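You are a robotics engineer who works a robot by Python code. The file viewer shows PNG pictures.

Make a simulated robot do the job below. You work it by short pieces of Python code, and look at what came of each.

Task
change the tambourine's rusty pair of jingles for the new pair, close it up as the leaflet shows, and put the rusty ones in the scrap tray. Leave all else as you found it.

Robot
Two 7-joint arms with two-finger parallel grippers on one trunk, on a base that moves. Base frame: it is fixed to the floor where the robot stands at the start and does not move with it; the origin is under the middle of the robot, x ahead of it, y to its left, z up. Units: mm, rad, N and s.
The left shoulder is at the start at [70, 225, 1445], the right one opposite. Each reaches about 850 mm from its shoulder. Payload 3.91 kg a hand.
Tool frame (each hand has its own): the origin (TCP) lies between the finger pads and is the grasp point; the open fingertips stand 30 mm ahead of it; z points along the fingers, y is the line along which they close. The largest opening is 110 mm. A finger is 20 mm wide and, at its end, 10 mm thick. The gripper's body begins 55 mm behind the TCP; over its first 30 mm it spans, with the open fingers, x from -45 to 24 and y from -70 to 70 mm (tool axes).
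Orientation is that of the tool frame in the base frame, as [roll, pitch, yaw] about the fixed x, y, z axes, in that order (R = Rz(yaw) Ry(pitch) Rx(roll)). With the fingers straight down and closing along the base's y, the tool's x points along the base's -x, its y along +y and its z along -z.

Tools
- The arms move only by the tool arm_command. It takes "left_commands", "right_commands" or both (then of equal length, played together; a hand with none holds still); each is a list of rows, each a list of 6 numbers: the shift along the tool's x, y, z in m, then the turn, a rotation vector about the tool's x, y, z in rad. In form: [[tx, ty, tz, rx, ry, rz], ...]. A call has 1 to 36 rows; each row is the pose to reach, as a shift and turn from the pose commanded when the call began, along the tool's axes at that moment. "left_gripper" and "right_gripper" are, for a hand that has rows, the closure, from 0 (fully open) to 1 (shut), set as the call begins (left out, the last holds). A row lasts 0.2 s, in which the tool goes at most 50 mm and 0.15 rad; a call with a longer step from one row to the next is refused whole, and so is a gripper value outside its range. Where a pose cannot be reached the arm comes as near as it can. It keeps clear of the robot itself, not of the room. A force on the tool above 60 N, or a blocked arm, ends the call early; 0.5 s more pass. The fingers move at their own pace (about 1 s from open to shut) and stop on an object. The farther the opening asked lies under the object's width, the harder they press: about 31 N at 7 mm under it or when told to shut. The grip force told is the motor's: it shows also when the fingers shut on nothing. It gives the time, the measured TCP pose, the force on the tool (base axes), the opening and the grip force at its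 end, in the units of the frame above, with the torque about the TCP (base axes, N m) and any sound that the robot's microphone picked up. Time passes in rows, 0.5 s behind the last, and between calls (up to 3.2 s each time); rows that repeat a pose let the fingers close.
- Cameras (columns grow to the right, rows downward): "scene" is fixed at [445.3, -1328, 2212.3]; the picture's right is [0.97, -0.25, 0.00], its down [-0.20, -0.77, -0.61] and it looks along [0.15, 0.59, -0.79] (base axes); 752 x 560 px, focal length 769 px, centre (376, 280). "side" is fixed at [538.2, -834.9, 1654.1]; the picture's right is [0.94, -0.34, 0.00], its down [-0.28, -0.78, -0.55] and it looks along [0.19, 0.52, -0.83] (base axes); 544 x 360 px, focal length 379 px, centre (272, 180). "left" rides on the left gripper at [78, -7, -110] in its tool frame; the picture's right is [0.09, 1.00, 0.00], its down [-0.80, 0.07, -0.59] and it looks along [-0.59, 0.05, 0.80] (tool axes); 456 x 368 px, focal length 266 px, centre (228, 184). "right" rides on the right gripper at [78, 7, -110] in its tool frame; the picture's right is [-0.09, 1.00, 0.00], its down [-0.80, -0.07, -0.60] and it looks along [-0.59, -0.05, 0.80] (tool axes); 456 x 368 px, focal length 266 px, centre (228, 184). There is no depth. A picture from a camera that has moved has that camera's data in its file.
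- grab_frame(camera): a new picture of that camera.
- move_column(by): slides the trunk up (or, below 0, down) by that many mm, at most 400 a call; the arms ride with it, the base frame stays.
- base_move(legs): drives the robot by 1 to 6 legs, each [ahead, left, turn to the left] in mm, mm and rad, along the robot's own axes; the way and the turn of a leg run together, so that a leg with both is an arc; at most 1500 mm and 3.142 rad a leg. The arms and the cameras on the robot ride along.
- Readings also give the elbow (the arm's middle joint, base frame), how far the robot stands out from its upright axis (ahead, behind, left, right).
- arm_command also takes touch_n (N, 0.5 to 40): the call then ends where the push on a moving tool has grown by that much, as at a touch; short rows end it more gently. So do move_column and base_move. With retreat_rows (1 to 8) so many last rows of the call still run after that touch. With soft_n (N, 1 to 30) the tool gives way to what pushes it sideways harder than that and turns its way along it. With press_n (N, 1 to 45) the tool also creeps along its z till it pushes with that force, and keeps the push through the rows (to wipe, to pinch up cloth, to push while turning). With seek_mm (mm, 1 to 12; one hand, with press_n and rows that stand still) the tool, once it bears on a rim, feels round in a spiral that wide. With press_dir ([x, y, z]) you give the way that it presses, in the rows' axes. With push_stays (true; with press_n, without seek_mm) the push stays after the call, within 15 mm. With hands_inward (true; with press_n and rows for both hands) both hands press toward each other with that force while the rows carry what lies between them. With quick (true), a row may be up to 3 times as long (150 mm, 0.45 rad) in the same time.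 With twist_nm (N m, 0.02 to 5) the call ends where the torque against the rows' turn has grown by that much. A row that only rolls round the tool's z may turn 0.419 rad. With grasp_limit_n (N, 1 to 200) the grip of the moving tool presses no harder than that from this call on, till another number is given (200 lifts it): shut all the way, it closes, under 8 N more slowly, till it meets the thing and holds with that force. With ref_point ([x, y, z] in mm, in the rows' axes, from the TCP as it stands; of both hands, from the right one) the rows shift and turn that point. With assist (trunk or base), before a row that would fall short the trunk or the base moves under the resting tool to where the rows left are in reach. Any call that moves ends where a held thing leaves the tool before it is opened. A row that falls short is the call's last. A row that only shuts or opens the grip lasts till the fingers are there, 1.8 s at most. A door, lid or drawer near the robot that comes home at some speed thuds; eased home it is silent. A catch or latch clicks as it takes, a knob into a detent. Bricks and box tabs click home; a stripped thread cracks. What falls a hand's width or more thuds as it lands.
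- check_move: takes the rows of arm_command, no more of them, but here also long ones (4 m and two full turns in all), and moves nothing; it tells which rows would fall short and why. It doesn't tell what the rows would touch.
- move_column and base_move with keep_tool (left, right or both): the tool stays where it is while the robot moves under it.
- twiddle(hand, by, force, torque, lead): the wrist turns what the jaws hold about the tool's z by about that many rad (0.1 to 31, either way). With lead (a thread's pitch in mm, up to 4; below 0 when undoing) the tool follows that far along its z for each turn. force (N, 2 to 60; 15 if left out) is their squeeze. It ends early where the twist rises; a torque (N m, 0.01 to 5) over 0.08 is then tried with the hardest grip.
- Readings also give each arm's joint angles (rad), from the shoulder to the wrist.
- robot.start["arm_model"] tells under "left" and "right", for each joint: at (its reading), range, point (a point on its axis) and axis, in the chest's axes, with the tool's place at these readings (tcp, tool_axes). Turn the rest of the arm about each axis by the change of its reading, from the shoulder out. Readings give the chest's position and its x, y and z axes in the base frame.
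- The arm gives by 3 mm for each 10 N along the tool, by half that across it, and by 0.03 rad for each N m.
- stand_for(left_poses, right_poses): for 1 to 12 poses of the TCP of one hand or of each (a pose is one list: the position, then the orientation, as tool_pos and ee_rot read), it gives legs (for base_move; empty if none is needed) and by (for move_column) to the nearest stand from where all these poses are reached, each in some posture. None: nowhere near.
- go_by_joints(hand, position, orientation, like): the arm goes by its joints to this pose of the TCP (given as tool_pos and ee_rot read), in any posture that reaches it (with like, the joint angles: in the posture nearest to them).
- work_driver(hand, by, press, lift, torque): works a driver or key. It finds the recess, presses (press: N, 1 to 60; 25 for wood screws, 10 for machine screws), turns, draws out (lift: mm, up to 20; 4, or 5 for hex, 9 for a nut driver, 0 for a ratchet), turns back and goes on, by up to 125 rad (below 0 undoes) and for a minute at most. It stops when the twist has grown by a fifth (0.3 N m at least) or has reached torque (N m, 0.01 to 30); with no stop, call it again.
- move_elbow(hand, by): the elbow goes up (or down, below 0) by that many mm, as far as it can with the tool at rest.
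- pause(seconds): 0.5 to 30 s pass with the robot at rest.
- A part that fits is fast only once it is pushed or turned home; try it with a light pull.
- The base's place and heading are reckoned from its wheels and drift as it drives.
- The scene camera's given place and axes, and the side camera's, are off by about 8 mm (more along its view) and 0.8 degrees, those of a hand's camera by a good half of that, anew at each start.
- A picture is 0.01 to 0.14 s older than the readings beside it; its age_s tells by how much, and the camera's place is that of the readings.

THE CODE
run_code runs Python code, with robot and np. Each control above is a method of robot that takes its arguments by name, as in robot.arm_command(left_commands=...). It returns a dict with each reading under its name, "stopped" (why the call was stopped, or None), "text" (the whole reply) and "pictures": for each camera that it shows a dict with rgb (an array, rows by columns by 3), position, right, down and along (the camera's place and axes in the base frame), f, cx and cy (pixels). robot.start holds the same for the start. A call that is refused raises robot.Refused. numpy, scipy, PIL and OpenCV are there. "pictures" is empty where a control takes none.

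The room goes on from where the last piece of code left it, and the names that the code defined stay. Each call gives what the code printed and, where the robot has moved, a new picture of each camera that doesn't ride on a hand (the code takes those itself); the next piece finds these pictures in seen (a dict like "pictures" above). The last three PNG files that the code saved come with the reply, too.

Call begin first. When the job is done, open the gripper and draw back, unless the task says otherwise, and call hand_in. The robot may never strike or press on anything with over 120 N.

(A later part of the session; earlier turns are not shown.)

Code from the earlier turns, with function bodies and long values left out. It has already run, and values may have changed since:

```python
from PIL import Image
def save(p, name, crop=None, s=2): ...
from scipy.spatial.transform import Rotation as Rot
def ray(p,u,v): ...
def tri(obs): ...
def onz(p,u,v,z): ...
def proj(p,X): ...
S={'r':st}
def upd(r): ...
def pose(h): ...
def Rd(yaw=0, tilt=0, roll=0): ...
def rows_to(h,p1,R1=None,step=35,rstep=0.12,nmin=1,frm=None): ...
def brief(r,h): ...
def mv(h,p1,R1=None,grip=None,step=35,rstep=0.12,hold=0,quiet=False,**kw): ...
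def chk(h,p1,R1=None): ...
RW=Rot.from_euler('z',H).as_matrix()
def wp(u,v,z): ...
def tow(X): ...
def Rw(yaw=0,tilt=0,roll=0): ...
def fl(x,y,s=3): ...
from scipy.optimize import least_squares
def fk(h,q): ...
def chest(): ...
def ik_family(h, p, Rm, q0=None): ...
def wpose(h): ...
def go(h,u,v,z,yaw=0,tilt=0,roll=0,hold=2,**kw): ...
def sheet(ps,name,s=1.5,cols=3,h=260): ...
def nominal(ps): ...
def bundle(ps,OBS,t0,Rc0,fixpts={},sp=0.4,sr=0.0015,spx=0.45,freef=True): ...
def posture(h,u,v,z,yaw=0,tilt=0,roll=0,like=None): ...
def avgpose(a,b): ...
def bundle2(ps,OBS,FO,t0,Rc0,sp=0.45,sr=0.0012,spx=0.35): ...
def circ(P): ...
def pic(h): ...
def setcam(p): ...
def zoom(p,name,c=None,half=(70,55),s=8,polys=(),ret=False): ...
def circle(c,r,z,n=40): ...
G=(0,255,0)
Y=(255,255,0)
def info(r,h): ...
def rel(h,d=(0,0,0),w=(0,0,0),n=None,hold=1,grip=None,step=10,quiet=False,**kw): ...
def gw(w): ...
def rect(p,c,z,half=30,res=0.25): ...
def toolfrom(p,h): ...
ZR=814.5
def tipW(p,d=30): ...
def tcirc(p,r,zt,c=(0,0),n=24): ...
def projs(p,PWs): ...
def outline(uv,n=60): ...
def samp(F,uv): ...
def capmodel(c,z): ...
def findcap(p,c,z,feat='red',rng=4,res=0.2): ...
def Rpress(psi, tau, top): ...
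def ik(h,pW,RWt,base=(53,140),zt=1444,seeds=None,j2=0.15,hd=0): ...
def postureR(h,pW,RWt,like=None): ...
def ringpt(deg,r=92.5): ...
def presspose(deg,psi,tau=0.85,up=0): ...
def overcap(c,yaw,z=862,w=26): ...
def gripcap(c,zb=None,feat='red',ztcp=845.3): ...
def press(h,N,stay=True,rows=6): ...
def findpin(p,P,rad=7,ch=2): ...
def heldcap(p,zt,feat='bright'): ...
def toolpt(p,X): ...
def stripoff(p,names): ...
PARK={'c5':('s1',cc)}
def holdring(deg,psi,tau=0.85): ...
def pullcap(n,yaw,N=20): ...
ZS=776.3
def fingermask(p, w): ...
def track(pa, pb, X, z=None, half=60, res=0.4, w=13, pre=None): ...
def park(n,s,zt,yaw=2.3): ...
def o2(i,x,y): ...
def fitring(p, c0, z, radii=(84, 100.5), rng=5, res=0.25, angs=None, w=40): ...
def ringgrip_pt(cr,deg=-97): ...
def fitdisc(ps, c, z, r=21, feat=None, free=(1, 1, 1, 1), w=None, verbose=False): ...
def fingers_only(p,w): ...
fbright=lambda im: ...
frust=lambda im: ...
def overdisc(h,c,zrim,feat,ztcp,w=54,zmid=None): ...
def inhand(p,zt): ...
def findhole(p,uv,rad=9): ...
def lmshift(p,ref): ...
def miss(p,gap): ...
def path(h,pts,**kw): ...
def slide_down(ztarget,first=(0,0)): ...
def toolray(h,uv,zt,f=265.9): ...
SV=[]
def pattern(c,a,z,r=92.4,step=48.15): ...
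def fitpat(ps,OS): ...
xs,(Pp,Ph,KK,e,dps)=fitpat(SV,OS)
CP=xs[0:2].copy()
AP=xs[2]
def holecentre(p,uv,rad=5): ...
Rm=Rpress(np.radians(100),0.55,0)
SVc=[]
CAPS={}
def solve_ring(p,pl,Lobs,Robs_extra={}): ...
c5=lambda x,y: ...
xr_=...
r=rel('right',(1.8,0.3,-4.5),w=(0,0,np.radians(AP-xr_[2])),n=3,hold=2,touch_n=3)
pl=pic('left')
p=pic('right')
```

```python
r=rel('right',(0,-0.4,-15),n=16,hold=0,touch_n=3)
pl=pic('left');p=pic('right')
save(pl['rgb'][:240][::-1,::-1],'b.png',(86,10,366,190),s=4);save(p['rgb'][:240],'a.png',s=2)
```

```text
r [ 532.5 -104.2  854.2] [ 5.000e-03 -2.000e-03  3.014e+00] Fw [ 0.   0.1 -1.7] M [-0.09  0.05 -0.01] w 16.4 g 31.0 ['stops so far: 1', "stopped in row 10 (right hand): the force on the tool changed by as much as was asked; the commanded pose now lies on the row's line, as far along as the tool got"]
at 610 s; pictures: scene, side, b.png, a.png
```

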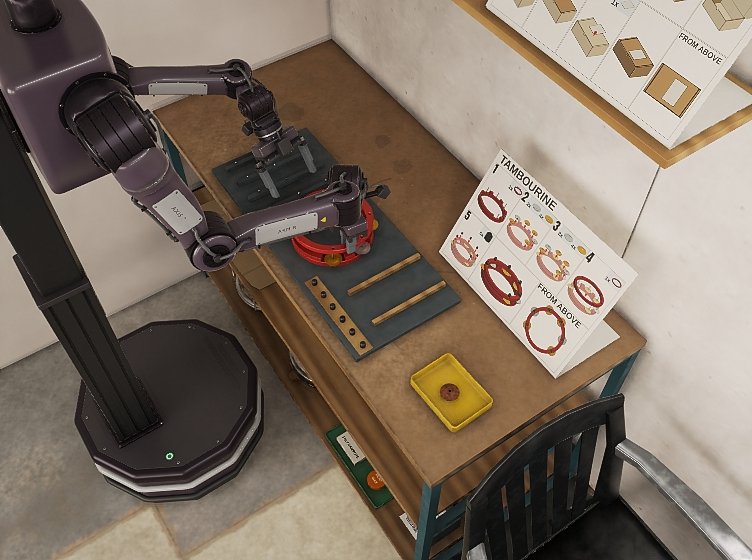

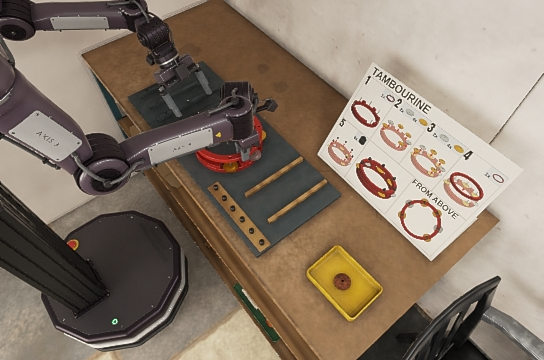

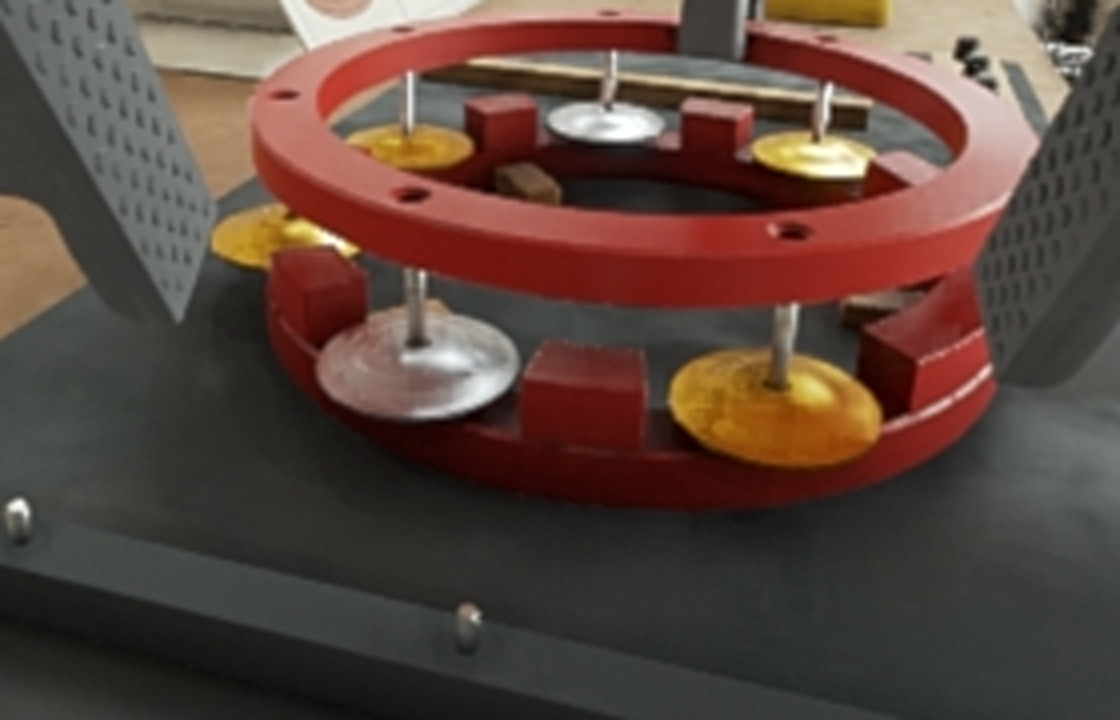

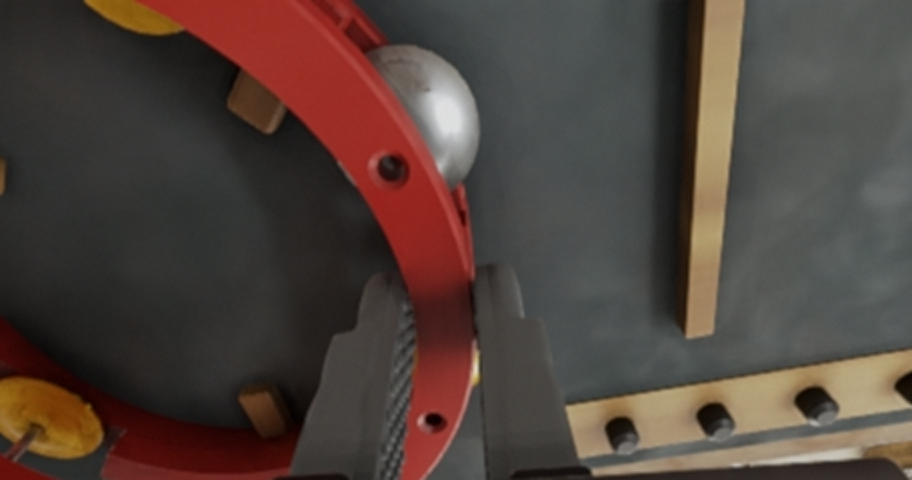

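```python
for i in range(6):KK['b%d'%(i+1)]=np.r_[Pp[i,:2],797.8]
c4=lambda X,Y:np.array([456-(86+X/4),240-(10+Y/4)])
xr_,Hh=solve_ring(p,pl,dict(h6=c4(789,232),h5=c4(408,194),h4=c4(283,95),h3=c4(403,30),h2=c4(609,13),h1=c4(827,39),b6=c4(779,386),b5=c4(416,343),b1=c4(820,140),b2=c4(607,106),b3=c4(408,133),k1m=c4(467,615),k1f=c4(18,511)),dict(b6=np.array([36/2,432/2])))
zoom(p,'a.png',(195,84),half=(20,16),s=16)
```

```text
x [ 5.44102e+02 -1.61230e+01 -9.63000e-01  8.32199e+02  1.00000e-03
 -1.20000e-02 -4.41000e-01 -1.69000e-01 -1.86800e+00 -6.54000e-01
  7.63000e-01  2.11000e-01] rms 1.08
pin-hole [[-2.0, 1.1, -10.0], [-2.0, 1.0, -10.2], [-2.0, 1.0, -9.7], [-2.0, 1.0, -8.7], [-2.0, 1.0, -8.0], [-2.0, 1.1, -8.0]]
at 610 s; pictures: a.png
```

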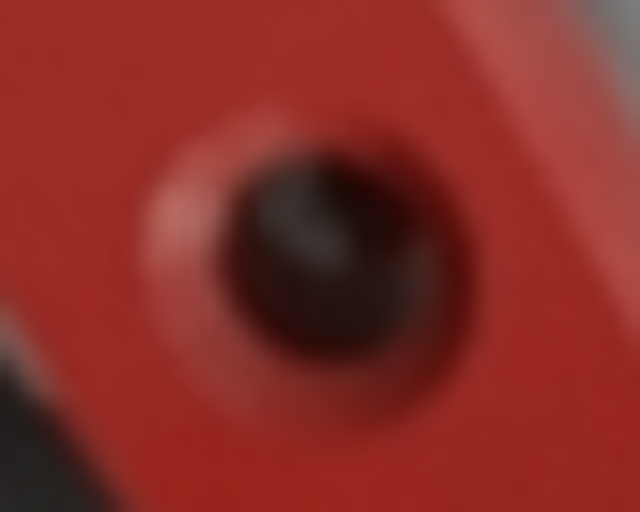

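```python
r=path('right',[[-0.7,0,0.3],[-1.5,0.2,0.3],[-1.5,0.2,0.3]]+[[-1.6,0.2,-k] for k in range(1,11)],touch_n=4)
pl=pic('left');p=pic('right')
save(pl['rgb'][:240][::-1,::-1],'b.png',(86,10,366,190),s=4);save(p['rgb'][:240],'a.png',s=2)
```

```text
r [ 530.7 -104.8  843.4] [ 5.000e-03 -2.000e-03  3.012e+00] Fw [ 0.  -0.9 -1.7] M [-0.09 -0.01  0.01] w 16.4 g 30.8 ['stops so far: 1']
at 613 s; pictures: scene, side, b.png, a.png
```

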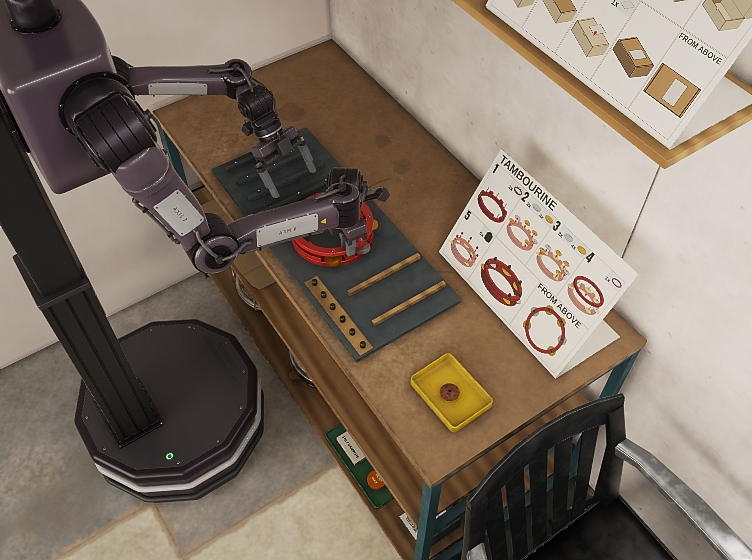

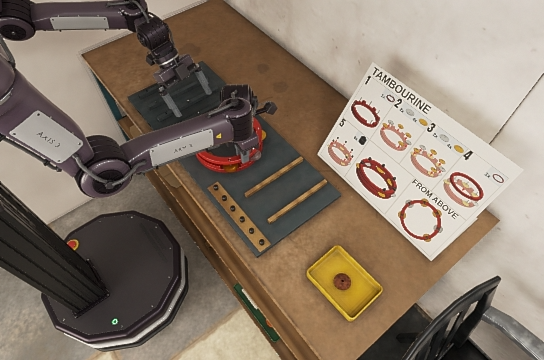

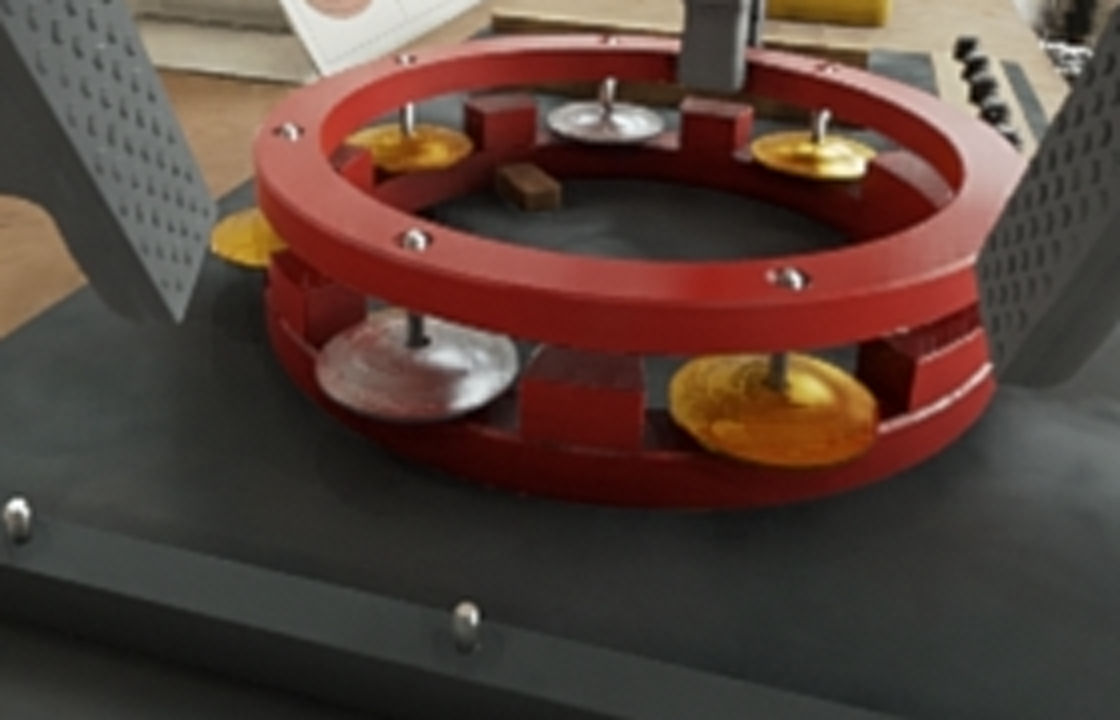

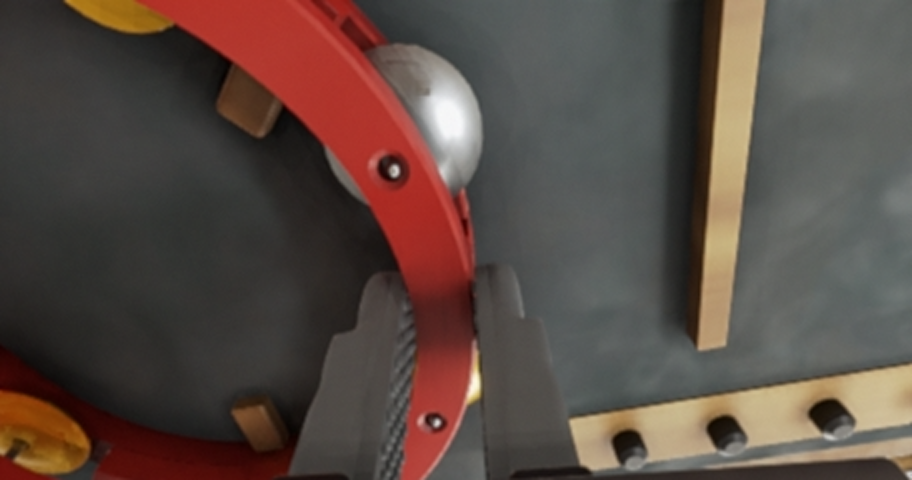

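```python
r=rel('right',(0,0,-12),n=12,hold=0,touch_n=5)
print(wpose('right'))
assert wpose('right')[0][2]<836.5
r=rel('right',grip=gw(32),hold=2)
r=rel('right',(0,0,45),step=8,quiet=True)
Rm=Rpress(np.radians(100),0.85,0)
r=mv('left',wp(524,125,850),RW@Rm,step=12,rstep=0.06,hold=2,quiet=True);info(r,'left')
pl=pic('left')
save(pl['rgb'][:240][::-1,::-1],'b.png',(70,30,380,200),s=4.5)
```

```text
r [ 531.3 -105.2  832.3] [-2.00e-03 -2.00e-03  3.01e+00] Fw [ 1.1 -0.5 -0.2] M [-0.07 -0.09  0.04] w 16.4 g 30.7 ['stops so far: 1', "stopped in row 12 (right hand): the force on the tool changed by as much as was asked; the commanded pose now lies on the row's line, as far along as the tool got"]
(array([ 531.3, -105.2,  832.3]), array([-2.00e-03, -2.00e-03,  3.01e+00]))
r [ 530.  -103.3  834. ] [2.000e-03 8.000e-03 3.009e+00] Fw [-1.  -0.2 -0.6] M [0.02 0.02 0.01] w 31.4 g 0.1 ['stops so far: 1']
l [523.7 125.  849. ] [ 0.002 -0.847 -1.396] Fw [-0.1 -0.5  0.4] M [ 0.01 -0.03  0.  ] w 109.8 g 0.1 ['stops so far: 1']
at 621 s; pictures: scene, side, b.png
```

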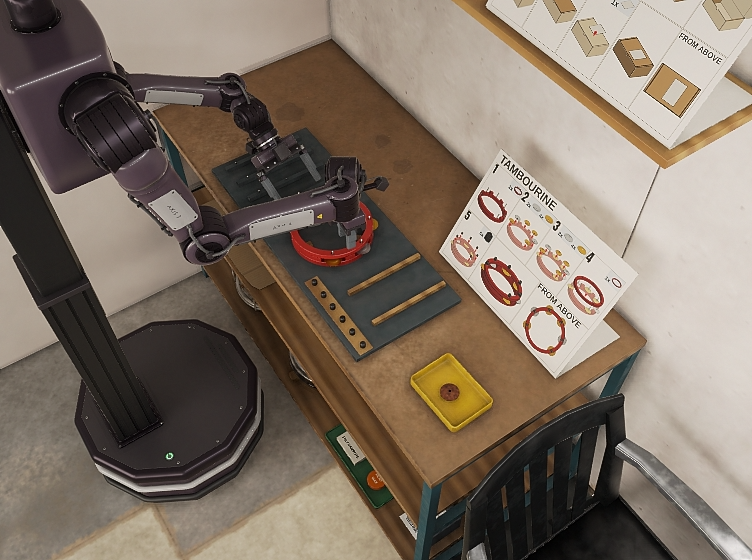

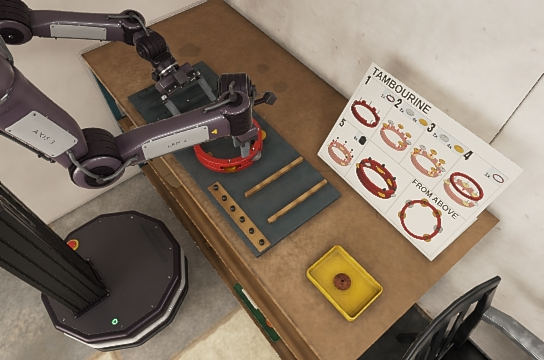

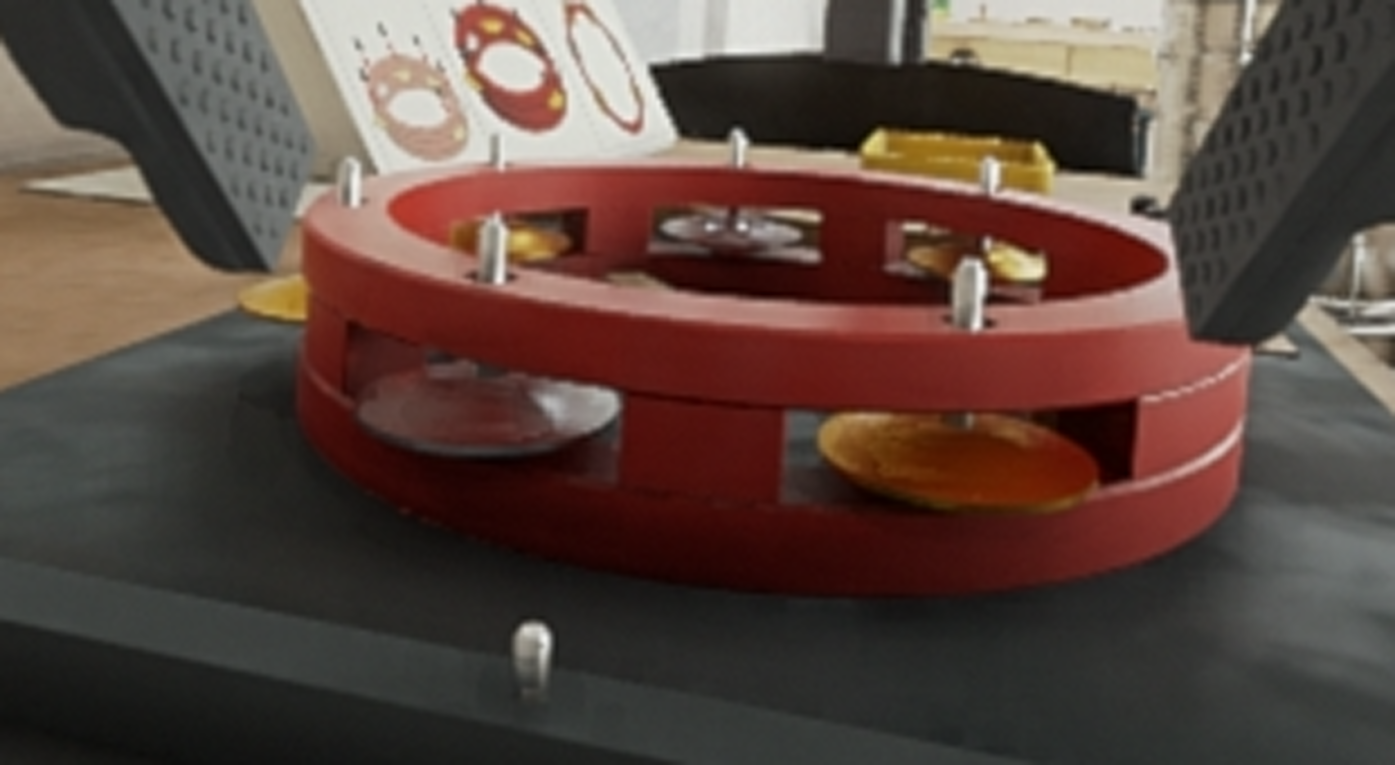

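```python
rel('left',(-10,55,5),step=15,quiet=True)
upd(robot.arm_command(right_commands=[[0]*6],right_gripper=gw(26),grasp_limit_n=200))
CAPS['s6']=PARK['c2'][1]+[-1.5,1.3]
PIN={'c%d'%(i+1):np.r_[Pp[i,:2],822.3] for i in range(6)};CAPPED=set()
def fetchcap(s,yaw=2.3):
    c=CAPS[s];u,v,z=wpose('right')[0]
    if z<880:rel('right',(0,0,885-z),step=15,quiet=True,hold=0)
    go('right',c[0],c[1],870,yaw=yaw,grip=gw(26),hold=1)
    go('right',c[0],c[1],826,yaw=yaw,step=14)
    gripcap(c,ZS,'red',ZS+32.8)
    assert 11<S['r']['right_width']<13.5
    p=pic('right');zt=tow(p['tool'][0])[2]-ZS
    rel('right',(0,0,12),n=8,hold=0,quiet=True,touch_n=4)
    rel('right',(0,0,14),n=3,hold=1,quiet=True)
    p=pic('right');hc,s_=heldcap(p,zt,'red');print('held',hc.round(1),round(s_));hc[1]=0
    rel('right',(0,0,50),step=15,hold=0,quiet=True)
    return hc
def marks(p,n,guess):
    out={}
    for m,X in guess.items():
        if m==n:continue
        uv=projs(p,[X])[0]
        if not(16<uv[0]<440 and 14<uv[1]<222 and fingers_only(p,13)[int(uv[1]),int(uv[0])] and abs(uv[0]-222)>25):continue
        if m in CAPPED:
            c_,s_=findcap(p,X,ZR,rng=3.5)
            if s_>14:out[m]=np.r_[c_,X[2]]
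        else:
            Y_,s_,_=findpin(p,X,rad=6)
            if s_>50:out[m]=Y_
    return out
def aim(n,hc,yaw=2.3):
    P=PIN[n]
    go('right',P[0],P[1],890,yaw=yaw,hold=1)
    go('right',P[0],P[1],823.7+hc[2]+20,yaw=yaw,step=10)
    p=pic('right');X,s_,uv=findpin(p,P,rad=7);print('pin',(X-P).round(1),round(s_));assert s_>50
    ref=marks(p,n,{m:Y_+(X-P) for m,Y_ in PIN.items()});print({m:(ref[m]-PIN[m])[:2].round(1).tolist() for m in ref})
    i1=zoom(p,'',(222,140),half=(35,35),s=7,polys=[([X],G),(tcirc(p,6.3,hc[2],hc[:2]),Y)],ret=True)
    def missf(p):
        cur=marks(p,n,ref);sh=np.mean([cur[m]-ref[m] for m in cur],0) if cur else np.zeros(3)
        return X+sh-toolpt(p,hc)+[0,0,1.4],len(cur)
    d,k=missf(p);rel('right',d+[0,0,3.5],step=5,hold=2,quiet=True)
    for it in range(4):
        p=pic('right');d,k=missf(p);print('  miss',d.round(1),k)
        if np.linalg.norm(d[:2])<0.6 or it==3:break
        rel('right',(*(d[:2]*0.8),(d[2]+2.5)*0.5),n=1,hold=2,quiet=True)
    return missf,d,i1
hc=fetchcap('s6')
missf,d,i1=aim('c2',hc)
z0=wpose('right')[0][2];zseat=ZR+hc[2];print('zseat',zseat)
r=rel('right',(d[0]*0.5,d[1]*0.5,zseat-z0-2),n=14,hold=0,touch_n=3)
p=pic('right');print(missf(p));pl=pic('left')
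Image.fromarray(i1).save('a.png');save(pl['rgb'][:240][::-1,::-1],'b.png',(130,20,330,150),s=5)
```

```text
right [ 426.2 -326.1  870.5] [-0.003  0.004  2.299] F [0.0, 0.8, -0.2] w 25.4 q [ 0.1   0.12  0.82  1.42 -1.15 -1.56 -1.98] 
right [ 422.8 -322.5  824.4] [ 2.0e-03 -1.0e-03  2.3e+00] F [-0.1, 0.0, -0.4] w 25.4 q [ 0.    0.22  0.64  1.31 -0.97 -1.35 -2.  ] 
cap [ 423.3 -324.6] 30 d [  0.7  -1.3 -15.1]
cap [ 422.9 -323.8] 21 d [ 0.2  0.8 -0.6]
r [ 422.3 -324.3  809.3] [ 2.0e-03 -3.0e-03  2.3e+00] Fw [-0.7 -0.8  0.2] M [ 0.01 -0.03 -0.04] w 12.0 g 30.9 ['stops so far: 1']
held [-0.2  0.  34.3] 14
right [ 569.1 -102.8  888.7] [ 2.0e-03 -1.0e-03  2.3e+00] F [-1.5, 0.1, -0.2] w 12.0 q [ 0.31  0.04  0.16  1.27 -0.89 -1.59 -1.58] 
right [ 568.7 -100.3  879.5] [-4.000e-03 -1.000e-03  2.305e+00] F [1.0, 0.5, 0.2] w 12.0 q [ 0.31  0.06  0.13  1.24 -0.88 -1.54 -1.58] 
pin [-0.3  0.   0. ] 147
{'c3': [0.2, 0.2], 'c4': [-0.2, 0.2]}
  miss [ 0.8  0.1 -3.3] 2
  miss [ 0.6 -0.2 -3.4] 2
  miss [ 0.4  0.1 -3.3] 2
zseat 848.7914446913455
r [ 569.4 -102.   847.7] [-4.000e-03 -1.000e-03  2.305e+00] Fw [ 0.9 -0.5 -0.8] M [ 0.   -0.02 -0.01] w 12.0 g 30.8 ['stops so far: 1', "stopped in row 14 (right hand): the force on the tool changed by as much as was asked; the commanded pose now lies on the row's line, as far along as the tool got"]
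(array([ 0.09178366, -0.85477522, 10.11229274]), 1)
at 646 s; pictures: scene, side, a.png, b.png
```

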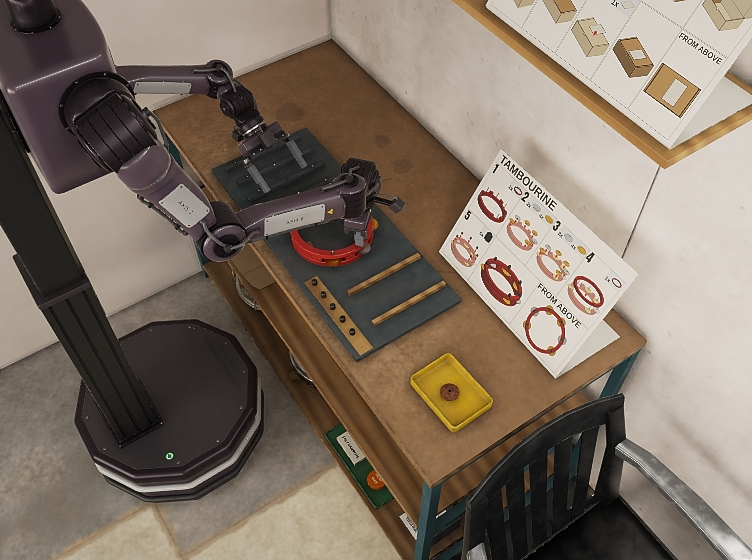

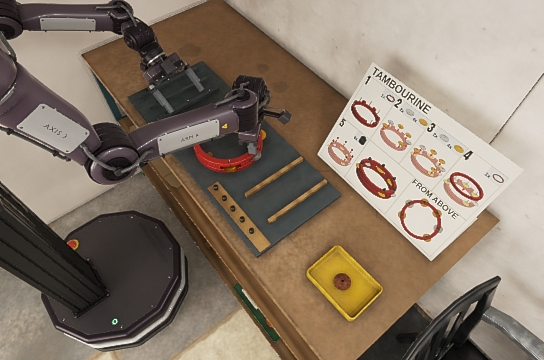

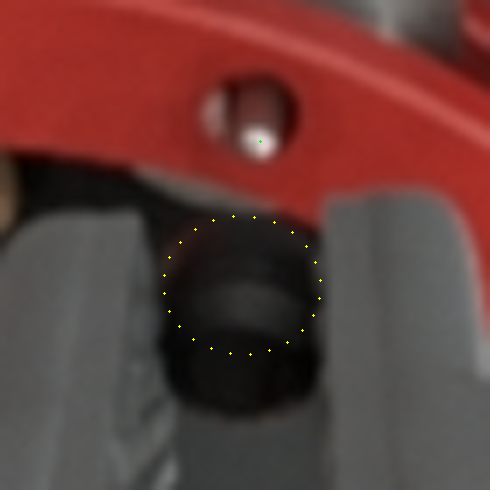

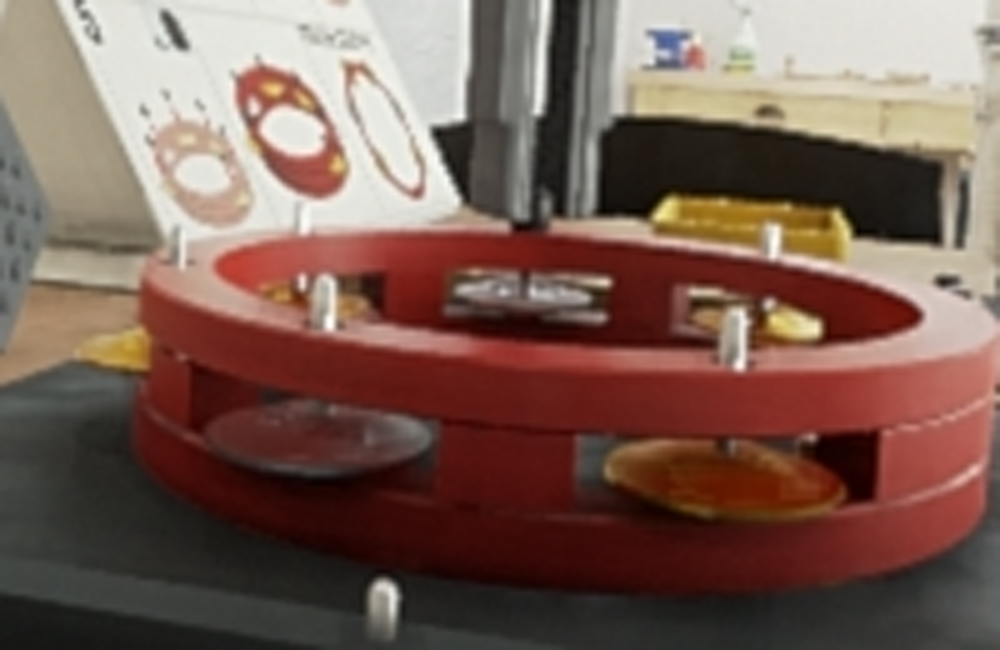

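```python
r=upd(robot.arm_command(right_commands=[[0]*6]*10,press_n=15));info(r,'right')
p=pic('right');print(heldcap(p,hc[2],'red'))
r=upd(robot.pause(seconds=0.6));info(r,'right')
```

```text
r [ 569.5 -101.7  847.6] [-3.000e-03  1.000e-03  2.303e+00] Fw [-3.2 -0.6 14.8] M [-0.02  0.07 -0.02] w 12.0 g 31.3 ['heard: snap', 'stops so far: 1']
(array([2.24983288e-02, 4.23664833e-01, 3.42900539e+01]), np.float64(9.093904946330106))
r [ 569.5 -101.7  847.6] [-3.000e-03  1.000e-03  2.303e+00] Fw [-2.3 -0.3 15.7] M [ 0.01  0.1  -0.04] w 12.0 g 31.0 ['stops so far: 1']
at 649 s; pictures: scene, side
```

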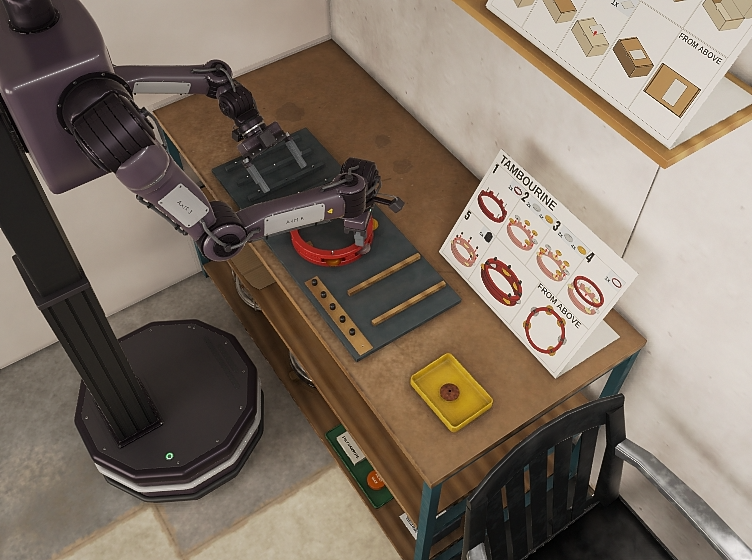

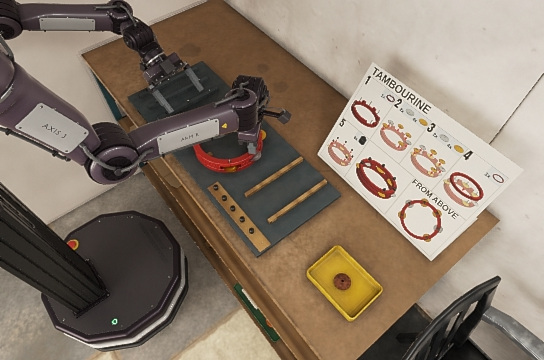

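```python
def tug():
    F=RW.T@np.array(S['r']['right_ft_force'])
    z0=wpose('right')[0][2]
    r=rel('right',(F[0]*0.15,F[1]*0.15,F[2]*0.3+2.5),n=6,hold=3)
    if r['right_ft_force'][2]>-1.3 and wpose('right')[0][2]-z0<2.5:r=rel('right',(0,0,1.5),n=2,hold=3)
    r=upd(robot.pause(seconds=1.0));fz=r['right_ft_force'][2];dz=wpose('right')[0][2]-z0;print('tug: force',fz,'rose',round(dz,1))
    r=rel('right',(0,0,-max(dz,0)-0.8),n=4,hold=1,quiet=True)
    assert 'pop' not in r['text']
    return fz
def letgo(n):
    rel('right',grip=gw(26),hold=1,quiet=True)
    rel('right',(0,0,35),step=7,quiet=True)
    p=pic('right');cc,s_=findcap(p,PIN[n],ZR);print('cap at',(cc-PIN[n][:2]).round(1),round(s_));CAPPED.add(n);return p
fz=tug();p=letgo('c2');pl=pic('left')
zoom(p,'a.png',(222,125),half=(60,50),s=5);save(pl['rgb'][:240][::-1,::-1],'b.png',(130,20,330,150),s=4)
```

```text
r [ 567.7 -102.7  849.1] [-1.000e-03  0.000e+00  2.303e+00] Fw [-0.2 -0.6 -0.4] M [-0.02 -0.03 -0.02] w 12.0 g 30.9 ['stops so far: 1']
r [ 567.3 -102.2  848.9] [-3.000e-03 -1.000e-03  2.304e+00] Fw [ 0.2 -0.9 -2. ] M [-0.05 -0.05  0.  ] w 12.0 g 30.6 ['stops so far: 1']
tug: force -1.7 rose 1.3
cap at [-2.6  1. ] 31
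at 657 s; pictures: scene, side, a.png, b.png
```

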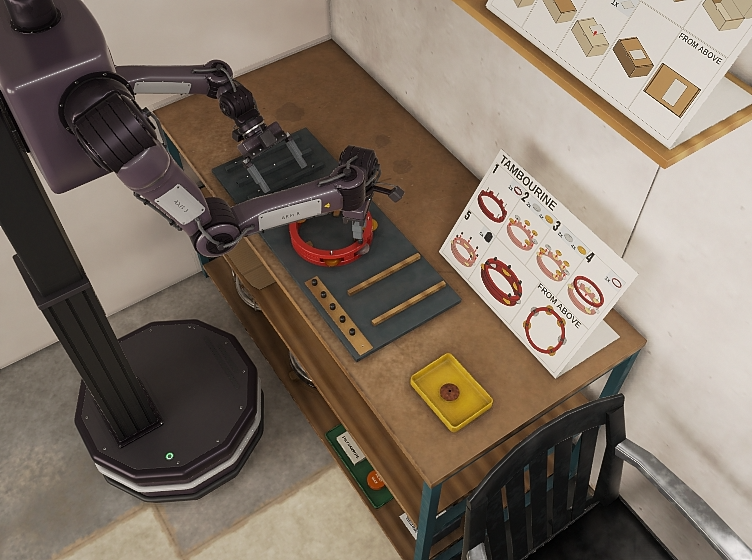

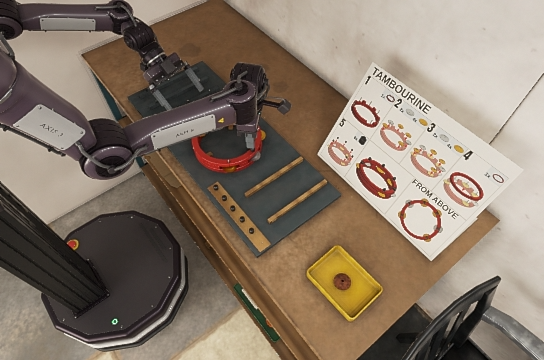

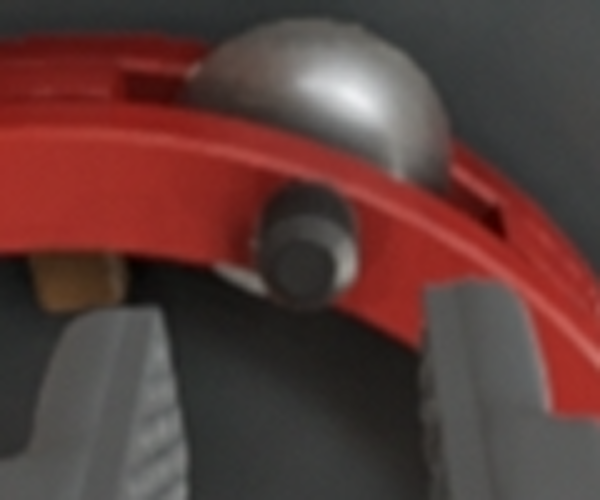

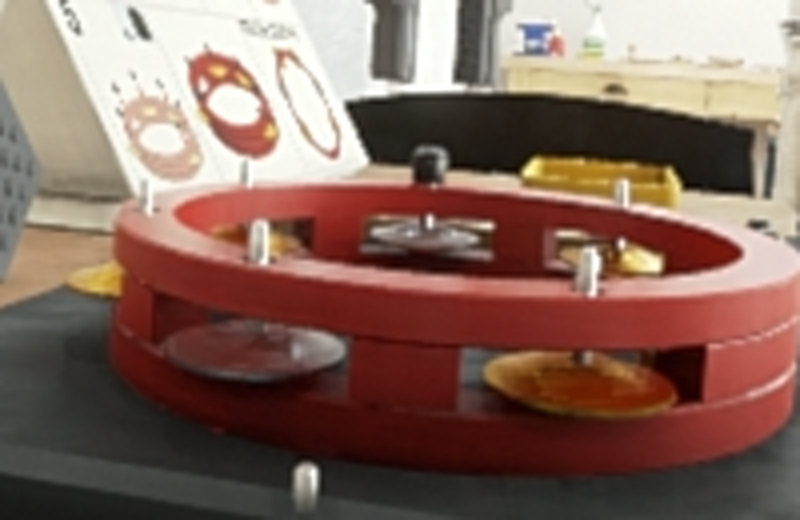

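```python
def fitcap(n,s,yaw=2.3):
    hc=fetchcap(s)
    missf,d,i1=aim(n,hc,yaw)
    zseat=ZR-0.7+hc[2]
    for attempt in range(3):
        z0=wpose('right')[0][2]
        r=rel('right',(d[0]*0.5,d[1]*0.5,zseat-z0-2),n=14,hold=0,touch_n=3,quiet=True)
        dz=wpose('right')[0][2]-zseat;p=pic('right');d,k=missf(p);print('dz',round(dz,1),'miss',d.round(1),k)
        if dz<3:break
        if attempt<2:
            rel('right',(d[0]*0.9,d[1]*0.9,1.0),n=1,hold=2,quiet=True);d=d*0
        else:
            r=upd(robot.arm_command(right_commands=[[0]*6]*3,press_n=6,seek_mm=3));info(r,'right');dz=wpose('right')[0][2]-zseat
    assert dz<3 and np.linalg.norm(d[:2])<3
    txt=r['text']
    r=upd(robot.arm_command(right_commands=[[0]*6]*10,press_n=15));info(r,'right')
    assert 'snap' in r['text']+txt
    fz=tug();assert fz<-1.0
    p=letgo(n);return i1,p
i1,p=fitcap('c1','s5');pl=pic('left')
Image.fromarray(np.hstack([i1,zoom(p,'',(222,125),half=(35,35),s=7,ret=True)])).save('a.png');save(pl['rgb'][:240][::-1,::-1],'b.png',(130,20,330,150),s=4)
```

```text
right [ 423.4 -285.6  868.9] [-3.000e-03 -1.000e-03  2.304e+00] F [-0.6, -0.3, 0.2] w 26.2 q [ 0.07  0.04  0.79  1.5  -1.2  -1.58 -1.89] 
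right [ 422.2 -282.7  824.6] [ 1.000e-03 -1.000e-03  2.296e+00] F [0.6, -0.3, 0.4] w 26.2 q [-0.04  0.19  0.56  1.39 -1.03 -1.36 -1.84] 
cap [ 422.6 -283.1] 27 d [  0.5  -1.2 -15.6]
cap [ 422.2 -282.1] 19 d [-1.   0.4 -1.7]
r [ 422.9 -282.9  810. ] [ 1.000e-03 -2.000e-03  2.296e+00] Fw [-0.3  0.7  0.5] M [-0.01  0.03  0.  ] w 12.3 g 30.9 ['stops so far: 1']
held [-0.1  0.1 33.7] 12
right [494.2 -93.3 887.6] [0.004 0.    2.302] F [-0.4, 0.1, 0.0] w 12.3 q [ 0.09 -0.05  0.25  1.54 -1.04 -1.66 -1.51] 
right [494.8 -92.1 878.7] [0.004 0.    2.302] F [-0.1, -0.7, 0.0] w 12.3 q [ 0.09 -0.02  0.22  1.52 -1.03 -1.62 -1.49] 
pin [-2.7  1.2  0. ] 134
{'c2': [-2.0, 0.5]}
  miss [-0.5 -0.3 -3. ] 1
r [493.8 -92.8 854.1] [ 0.    -0.004  2.304] Fw [-0.7  0.2 -0.4] M [0.03 0.04 0.01] w 12.3 g 30.5 ['stops so far: 1', "stopped in row 9 (right hand): the force on the tool changed by as much as was asked; the commanded pose now lies on the row's line, as far along as the tool got"]
dz 6.6 miss [-1.   0.3  3.8] 1
r [493.6 -92.3 848.3] [-2.000e-03 -2.000e-03  2.304e+00] Fw [ 1.1 -0.9 -0.6] M [-0.02  0.02  0.02] w 12.3 g 31.2 ['stops so far: 1', "stopped in row 14 (right hand): the force on the tool changed by as much as was asked; the commanded pose now lies on the row's line, as far along as the tool got"]
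dz 0.8 miss [ 0.2 -0.4  9.4] 1
r [493.8 -92.3 848.2] [0.    0.    2.304] Fw [-3.6  0.3 14.6] M [-0.01  0.16  0.01] w 12.3 g 31.5 ['heard: snap', 'stops so far: 1']
r [492.4 -92.8 848.7] [-2.000e-03 -2.000e-03  2.304e+00] Fw [ 0.8  2.2 -1.5] M [ 0.02  0.02 -0.01] w 12.3 g 31.0 ['stops so far: 1']
tug: force -3.1 rose 0.5
cap at [-2.4  0.8] 38
at 688 s; pictures: scene, side, a.png, b.png
```

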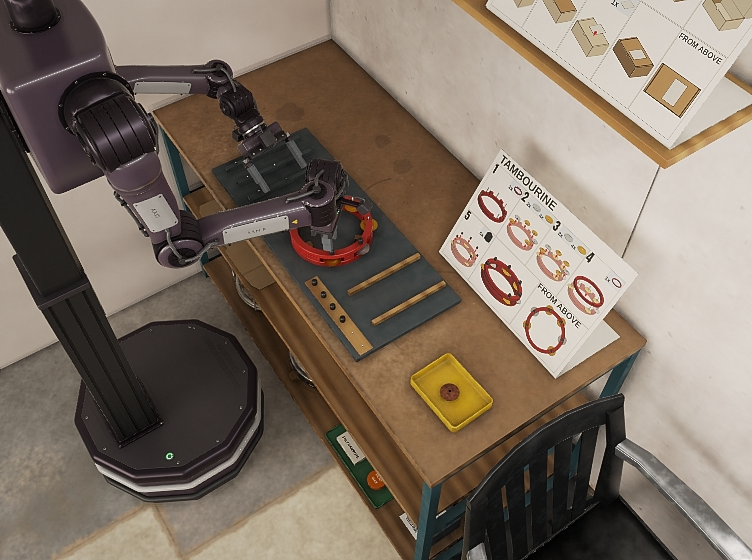

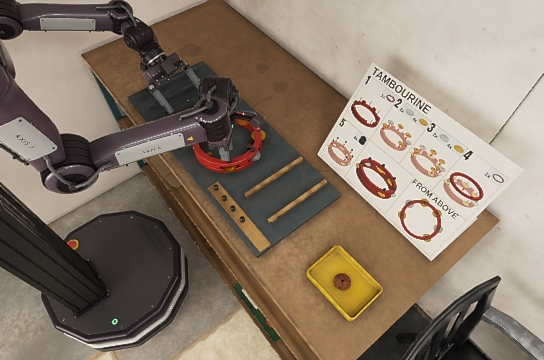

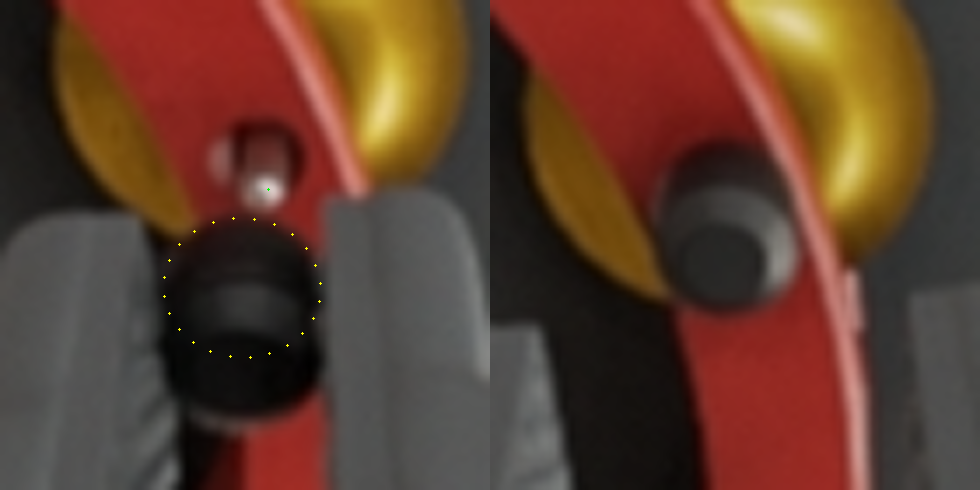

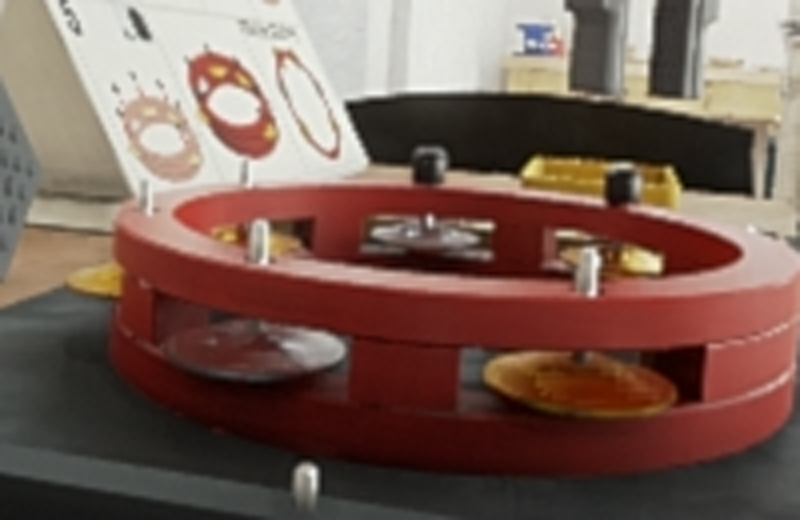

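```python
for m in PIN:PIN[m]=PIN[m]+[-1.6,0.6,0]
rel('left',(-3,15,0),quiet=True)
i1,p=fitcap('c6','s4');pl=pic('left')
Image.fromarray(np.hstack([i1,zoom(p,'',(222,125),half=(35,35),s=7,ret=True)])).save('a.png');save(pl['rgb'][:240][::-1,::-1],'b.png',(130,20,330,150),s=4)
```

```text
right [ 426.4 -242.1  870.5] [0.004 0.    2.305] F [0.9, -0.1, -0.6] w 26.4 q [ 0.03 -0.02  0.7   1.57 -1.25 -1.61 -1.76] 
right [ 420.4 -242.4  827.3] [-2.000e-03  3.000e-03  2.295e+00] F [-0.3, 0.1, -0.6] w 26.4 q [-0.08  0.16  0.48  1.47 -1.04 -1.36 -1.74] 
cap [ 423.1 -242.2] 30 d [  2.    0.5 -17.9]
cap [ 423.3 -242.2] 19 d [-0.1 -2.3 -0. ]
r [ 424.5 -242.3  809. ] [-4.000e-03  2.000e-03  2.295e+00] Fw [ 0.1 -0.3  0.2] M [-0.01 -0.01  0.  ] w 12.2 g 31.0 ['stops so far: 1']
held [-0.4  0.  32.1] 12
right [497.7  66.5 890.8] [1.000e-03 3.000e-03 2.301e+00] F [0.4, 0.5, -0.6] w 12.1 q [ 0.15 -0.08 -0.2   1.46 -0.9  -1.64 -1.2 ] 
right [494.4  66.  876.1] [-2.0e-03 -6.0e-03  2.3e+00] F [0.3, -0.1, -0.5] w 12.1 q [ 0.15 -0.05 -0.22  1.43 -0.89 -1.58 -1.18] 
pin [0.8 0.8 0. ] 126
{'c5': [1.4, -0.0]}
  miss [-0.1  0.1 -2.9] 1
dz -0.9 miss [-0.6 -0.7 10.8] 1
r [497.7  66.8 845. ] [2.000e-03 1.000e-03 2.301e+00] Fw [-3.5 -2.3 14.1] M [-0.06  0.11  0.  ] w 12.1 g 31.0 ['heard: snap', 'stops so far: 1']
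r [496.4  66.2 847.3] [-1.000e-03 -1.000e-03  2.301e+00] Fw [ 1.6  2.5 -1.2] M [ 0.02 -0.05  0.  ] w 12.1 g 31.1 ['stops so far: 1']
r [496.2  66.9 847.7] [ 1.0e-03 -3.0e-03  2.3e+00] Fw [-1.1  1.8 -1.9] M [0.03 0.02 0.04] w 12.1 g 30.9 ['stops so far: 1']
tug: force -2.2 rose 2.8
cap at [-0.2  1.6] 27
at 719 s; pictures: scene, side, a.png, b.png
```

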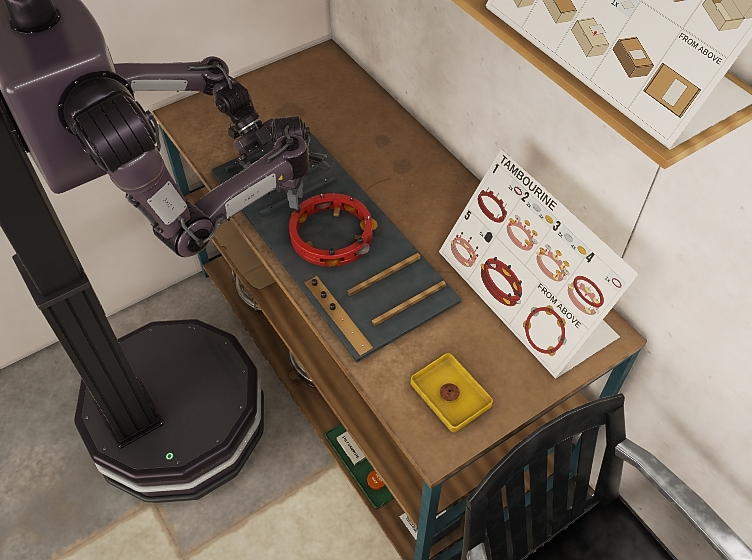

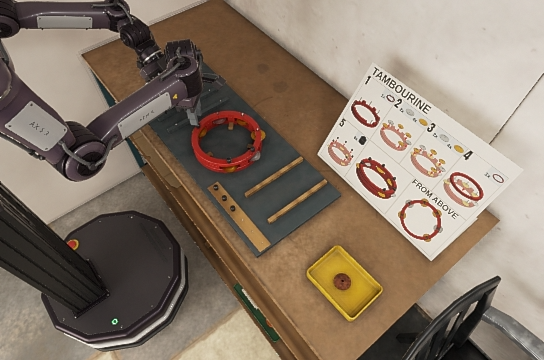

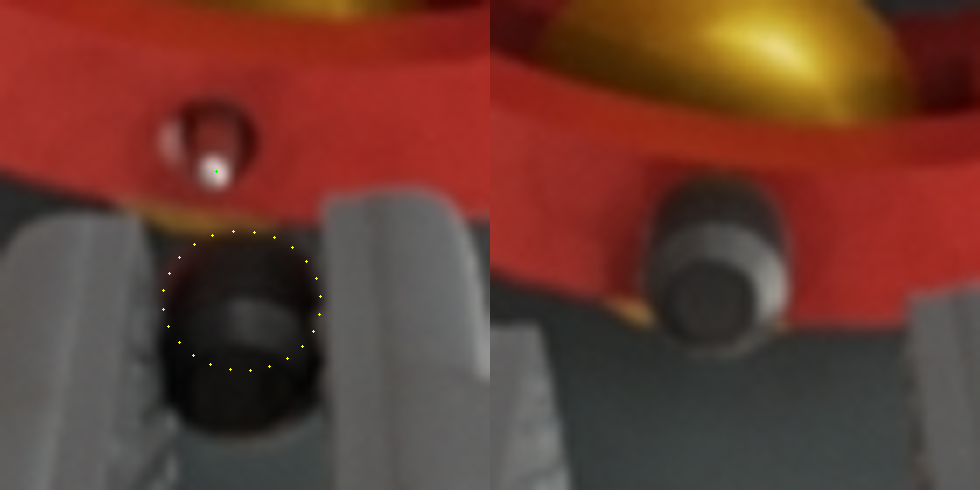

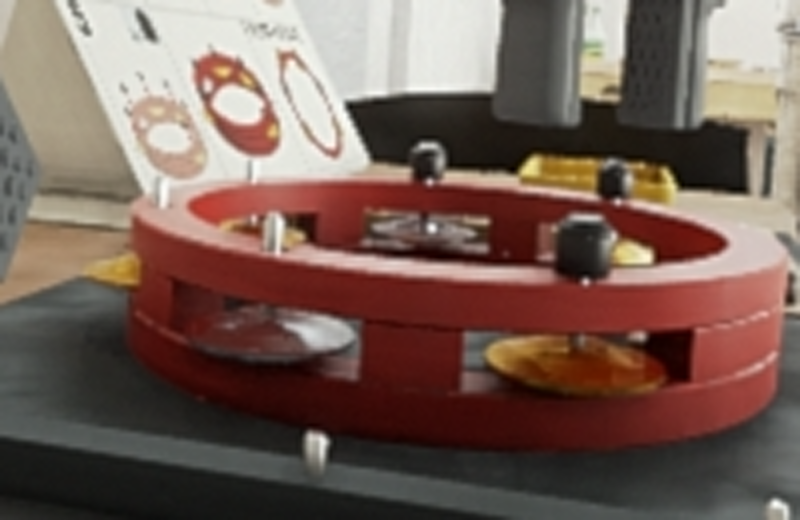

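```python
i1,p=fitcap('c3','s3')
Image.fromarray(np.hstack([i1,zoom(p,'',(222,125),half=(35,35),s=7,ret=True)])).save('a.png')
```

```text
right [ 424.2 -197.7  871. ] [ 0.003 -0.004  2.3  ] F [0.1, 0.7, 0.4] w 26.4 q [-0.03 -0.07  0.6   1.65 -1.16 -1.61 -1.75] 
right [ 424.2 -204.7  825.5] [-1.000e-03  2.000e-03  2.301e+00] F [-0.1, 0.3, -0.1] w 26.4 q [-0.11  0.14  0.38  1.52 -1.01 -1.36 -1.67] 
cap [ 423.5 -200.7] 22 d [ -0.6   3.4 -15.6]
cap [ 424.1 -200.7] 17 d [ 0.1 -0.9  0.5]
r [ 423.6 -200.6  808.1] [-1.000e-03  2.000e-03  2.301e+00] Fw [-0.4 -0.1  0.3] M [-0.03 -0.06 -0.02] w 12.3 g 31.1 ['stops so far: 1']
held [ 0.1  0.1 32.3] 11
right [622.9 -53.6 888.5] [-1.000e-03  4.000e-03  2.301e+00] F [-0.6, 0.6, -1.2] w 12.3 q [ 0.51  0.05 -0.04  1.   -0.76 -1.48 -1.54] 
right [625.1 -53.3 877.8] [-1.000e-03  2.000e-03  2.301e+00] F [-0.2, 0.1, 1.0] w 12.3 q [ 0.53  0.07 -0.07  0.95 -0.73 -1.43 -1.55] 
pin [0.1 0.5 0. ] 138
{'c1': [-1.0, 1.0], 'c2': [-0.2, 0.6]}
  miss [-0.7 -1.6 -4.9] 2
  miss [ 2.4 -1.2 -2.3] 2
  miss [-1.2  0.9 -3. ] 2
  miss [ 0.1 -0.5 -1.7] 2
dz 0.9 miss [-0.5  0.3  8.9] 2
r [622.4 -53.9 847. ] [2.000e-03 2.000e-03 2.303e+00] Fw [-5.4 -0.5 15.8] M [-0.1   0.2   0.02] w 12.3 g 31.1 ['heard: snap', 'stops so far: 1']
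r [622.  -53.8 847.4] [-2.000e-03  2.000e-03  2.301e+00] Fw [ 0.9  2.2 -0.4] M [ 0.06 -0.05 -0.03] w 12.3 g 31.0 ['stops so far: 1']
r [623.1 -53.3 846.9] [-2.000e-03  4.000e-03  2.301e+00] Fw [ 4.   1.3 -1.6] M [ 0.06 -0.1  -0.01] w 12.3 g 30.5 ['stops so far: 1']
tug: force -2.6 rose -0.1
cap at [-0.2  0.2] 29
at 751 s; pictures: scene, side, a.png
```

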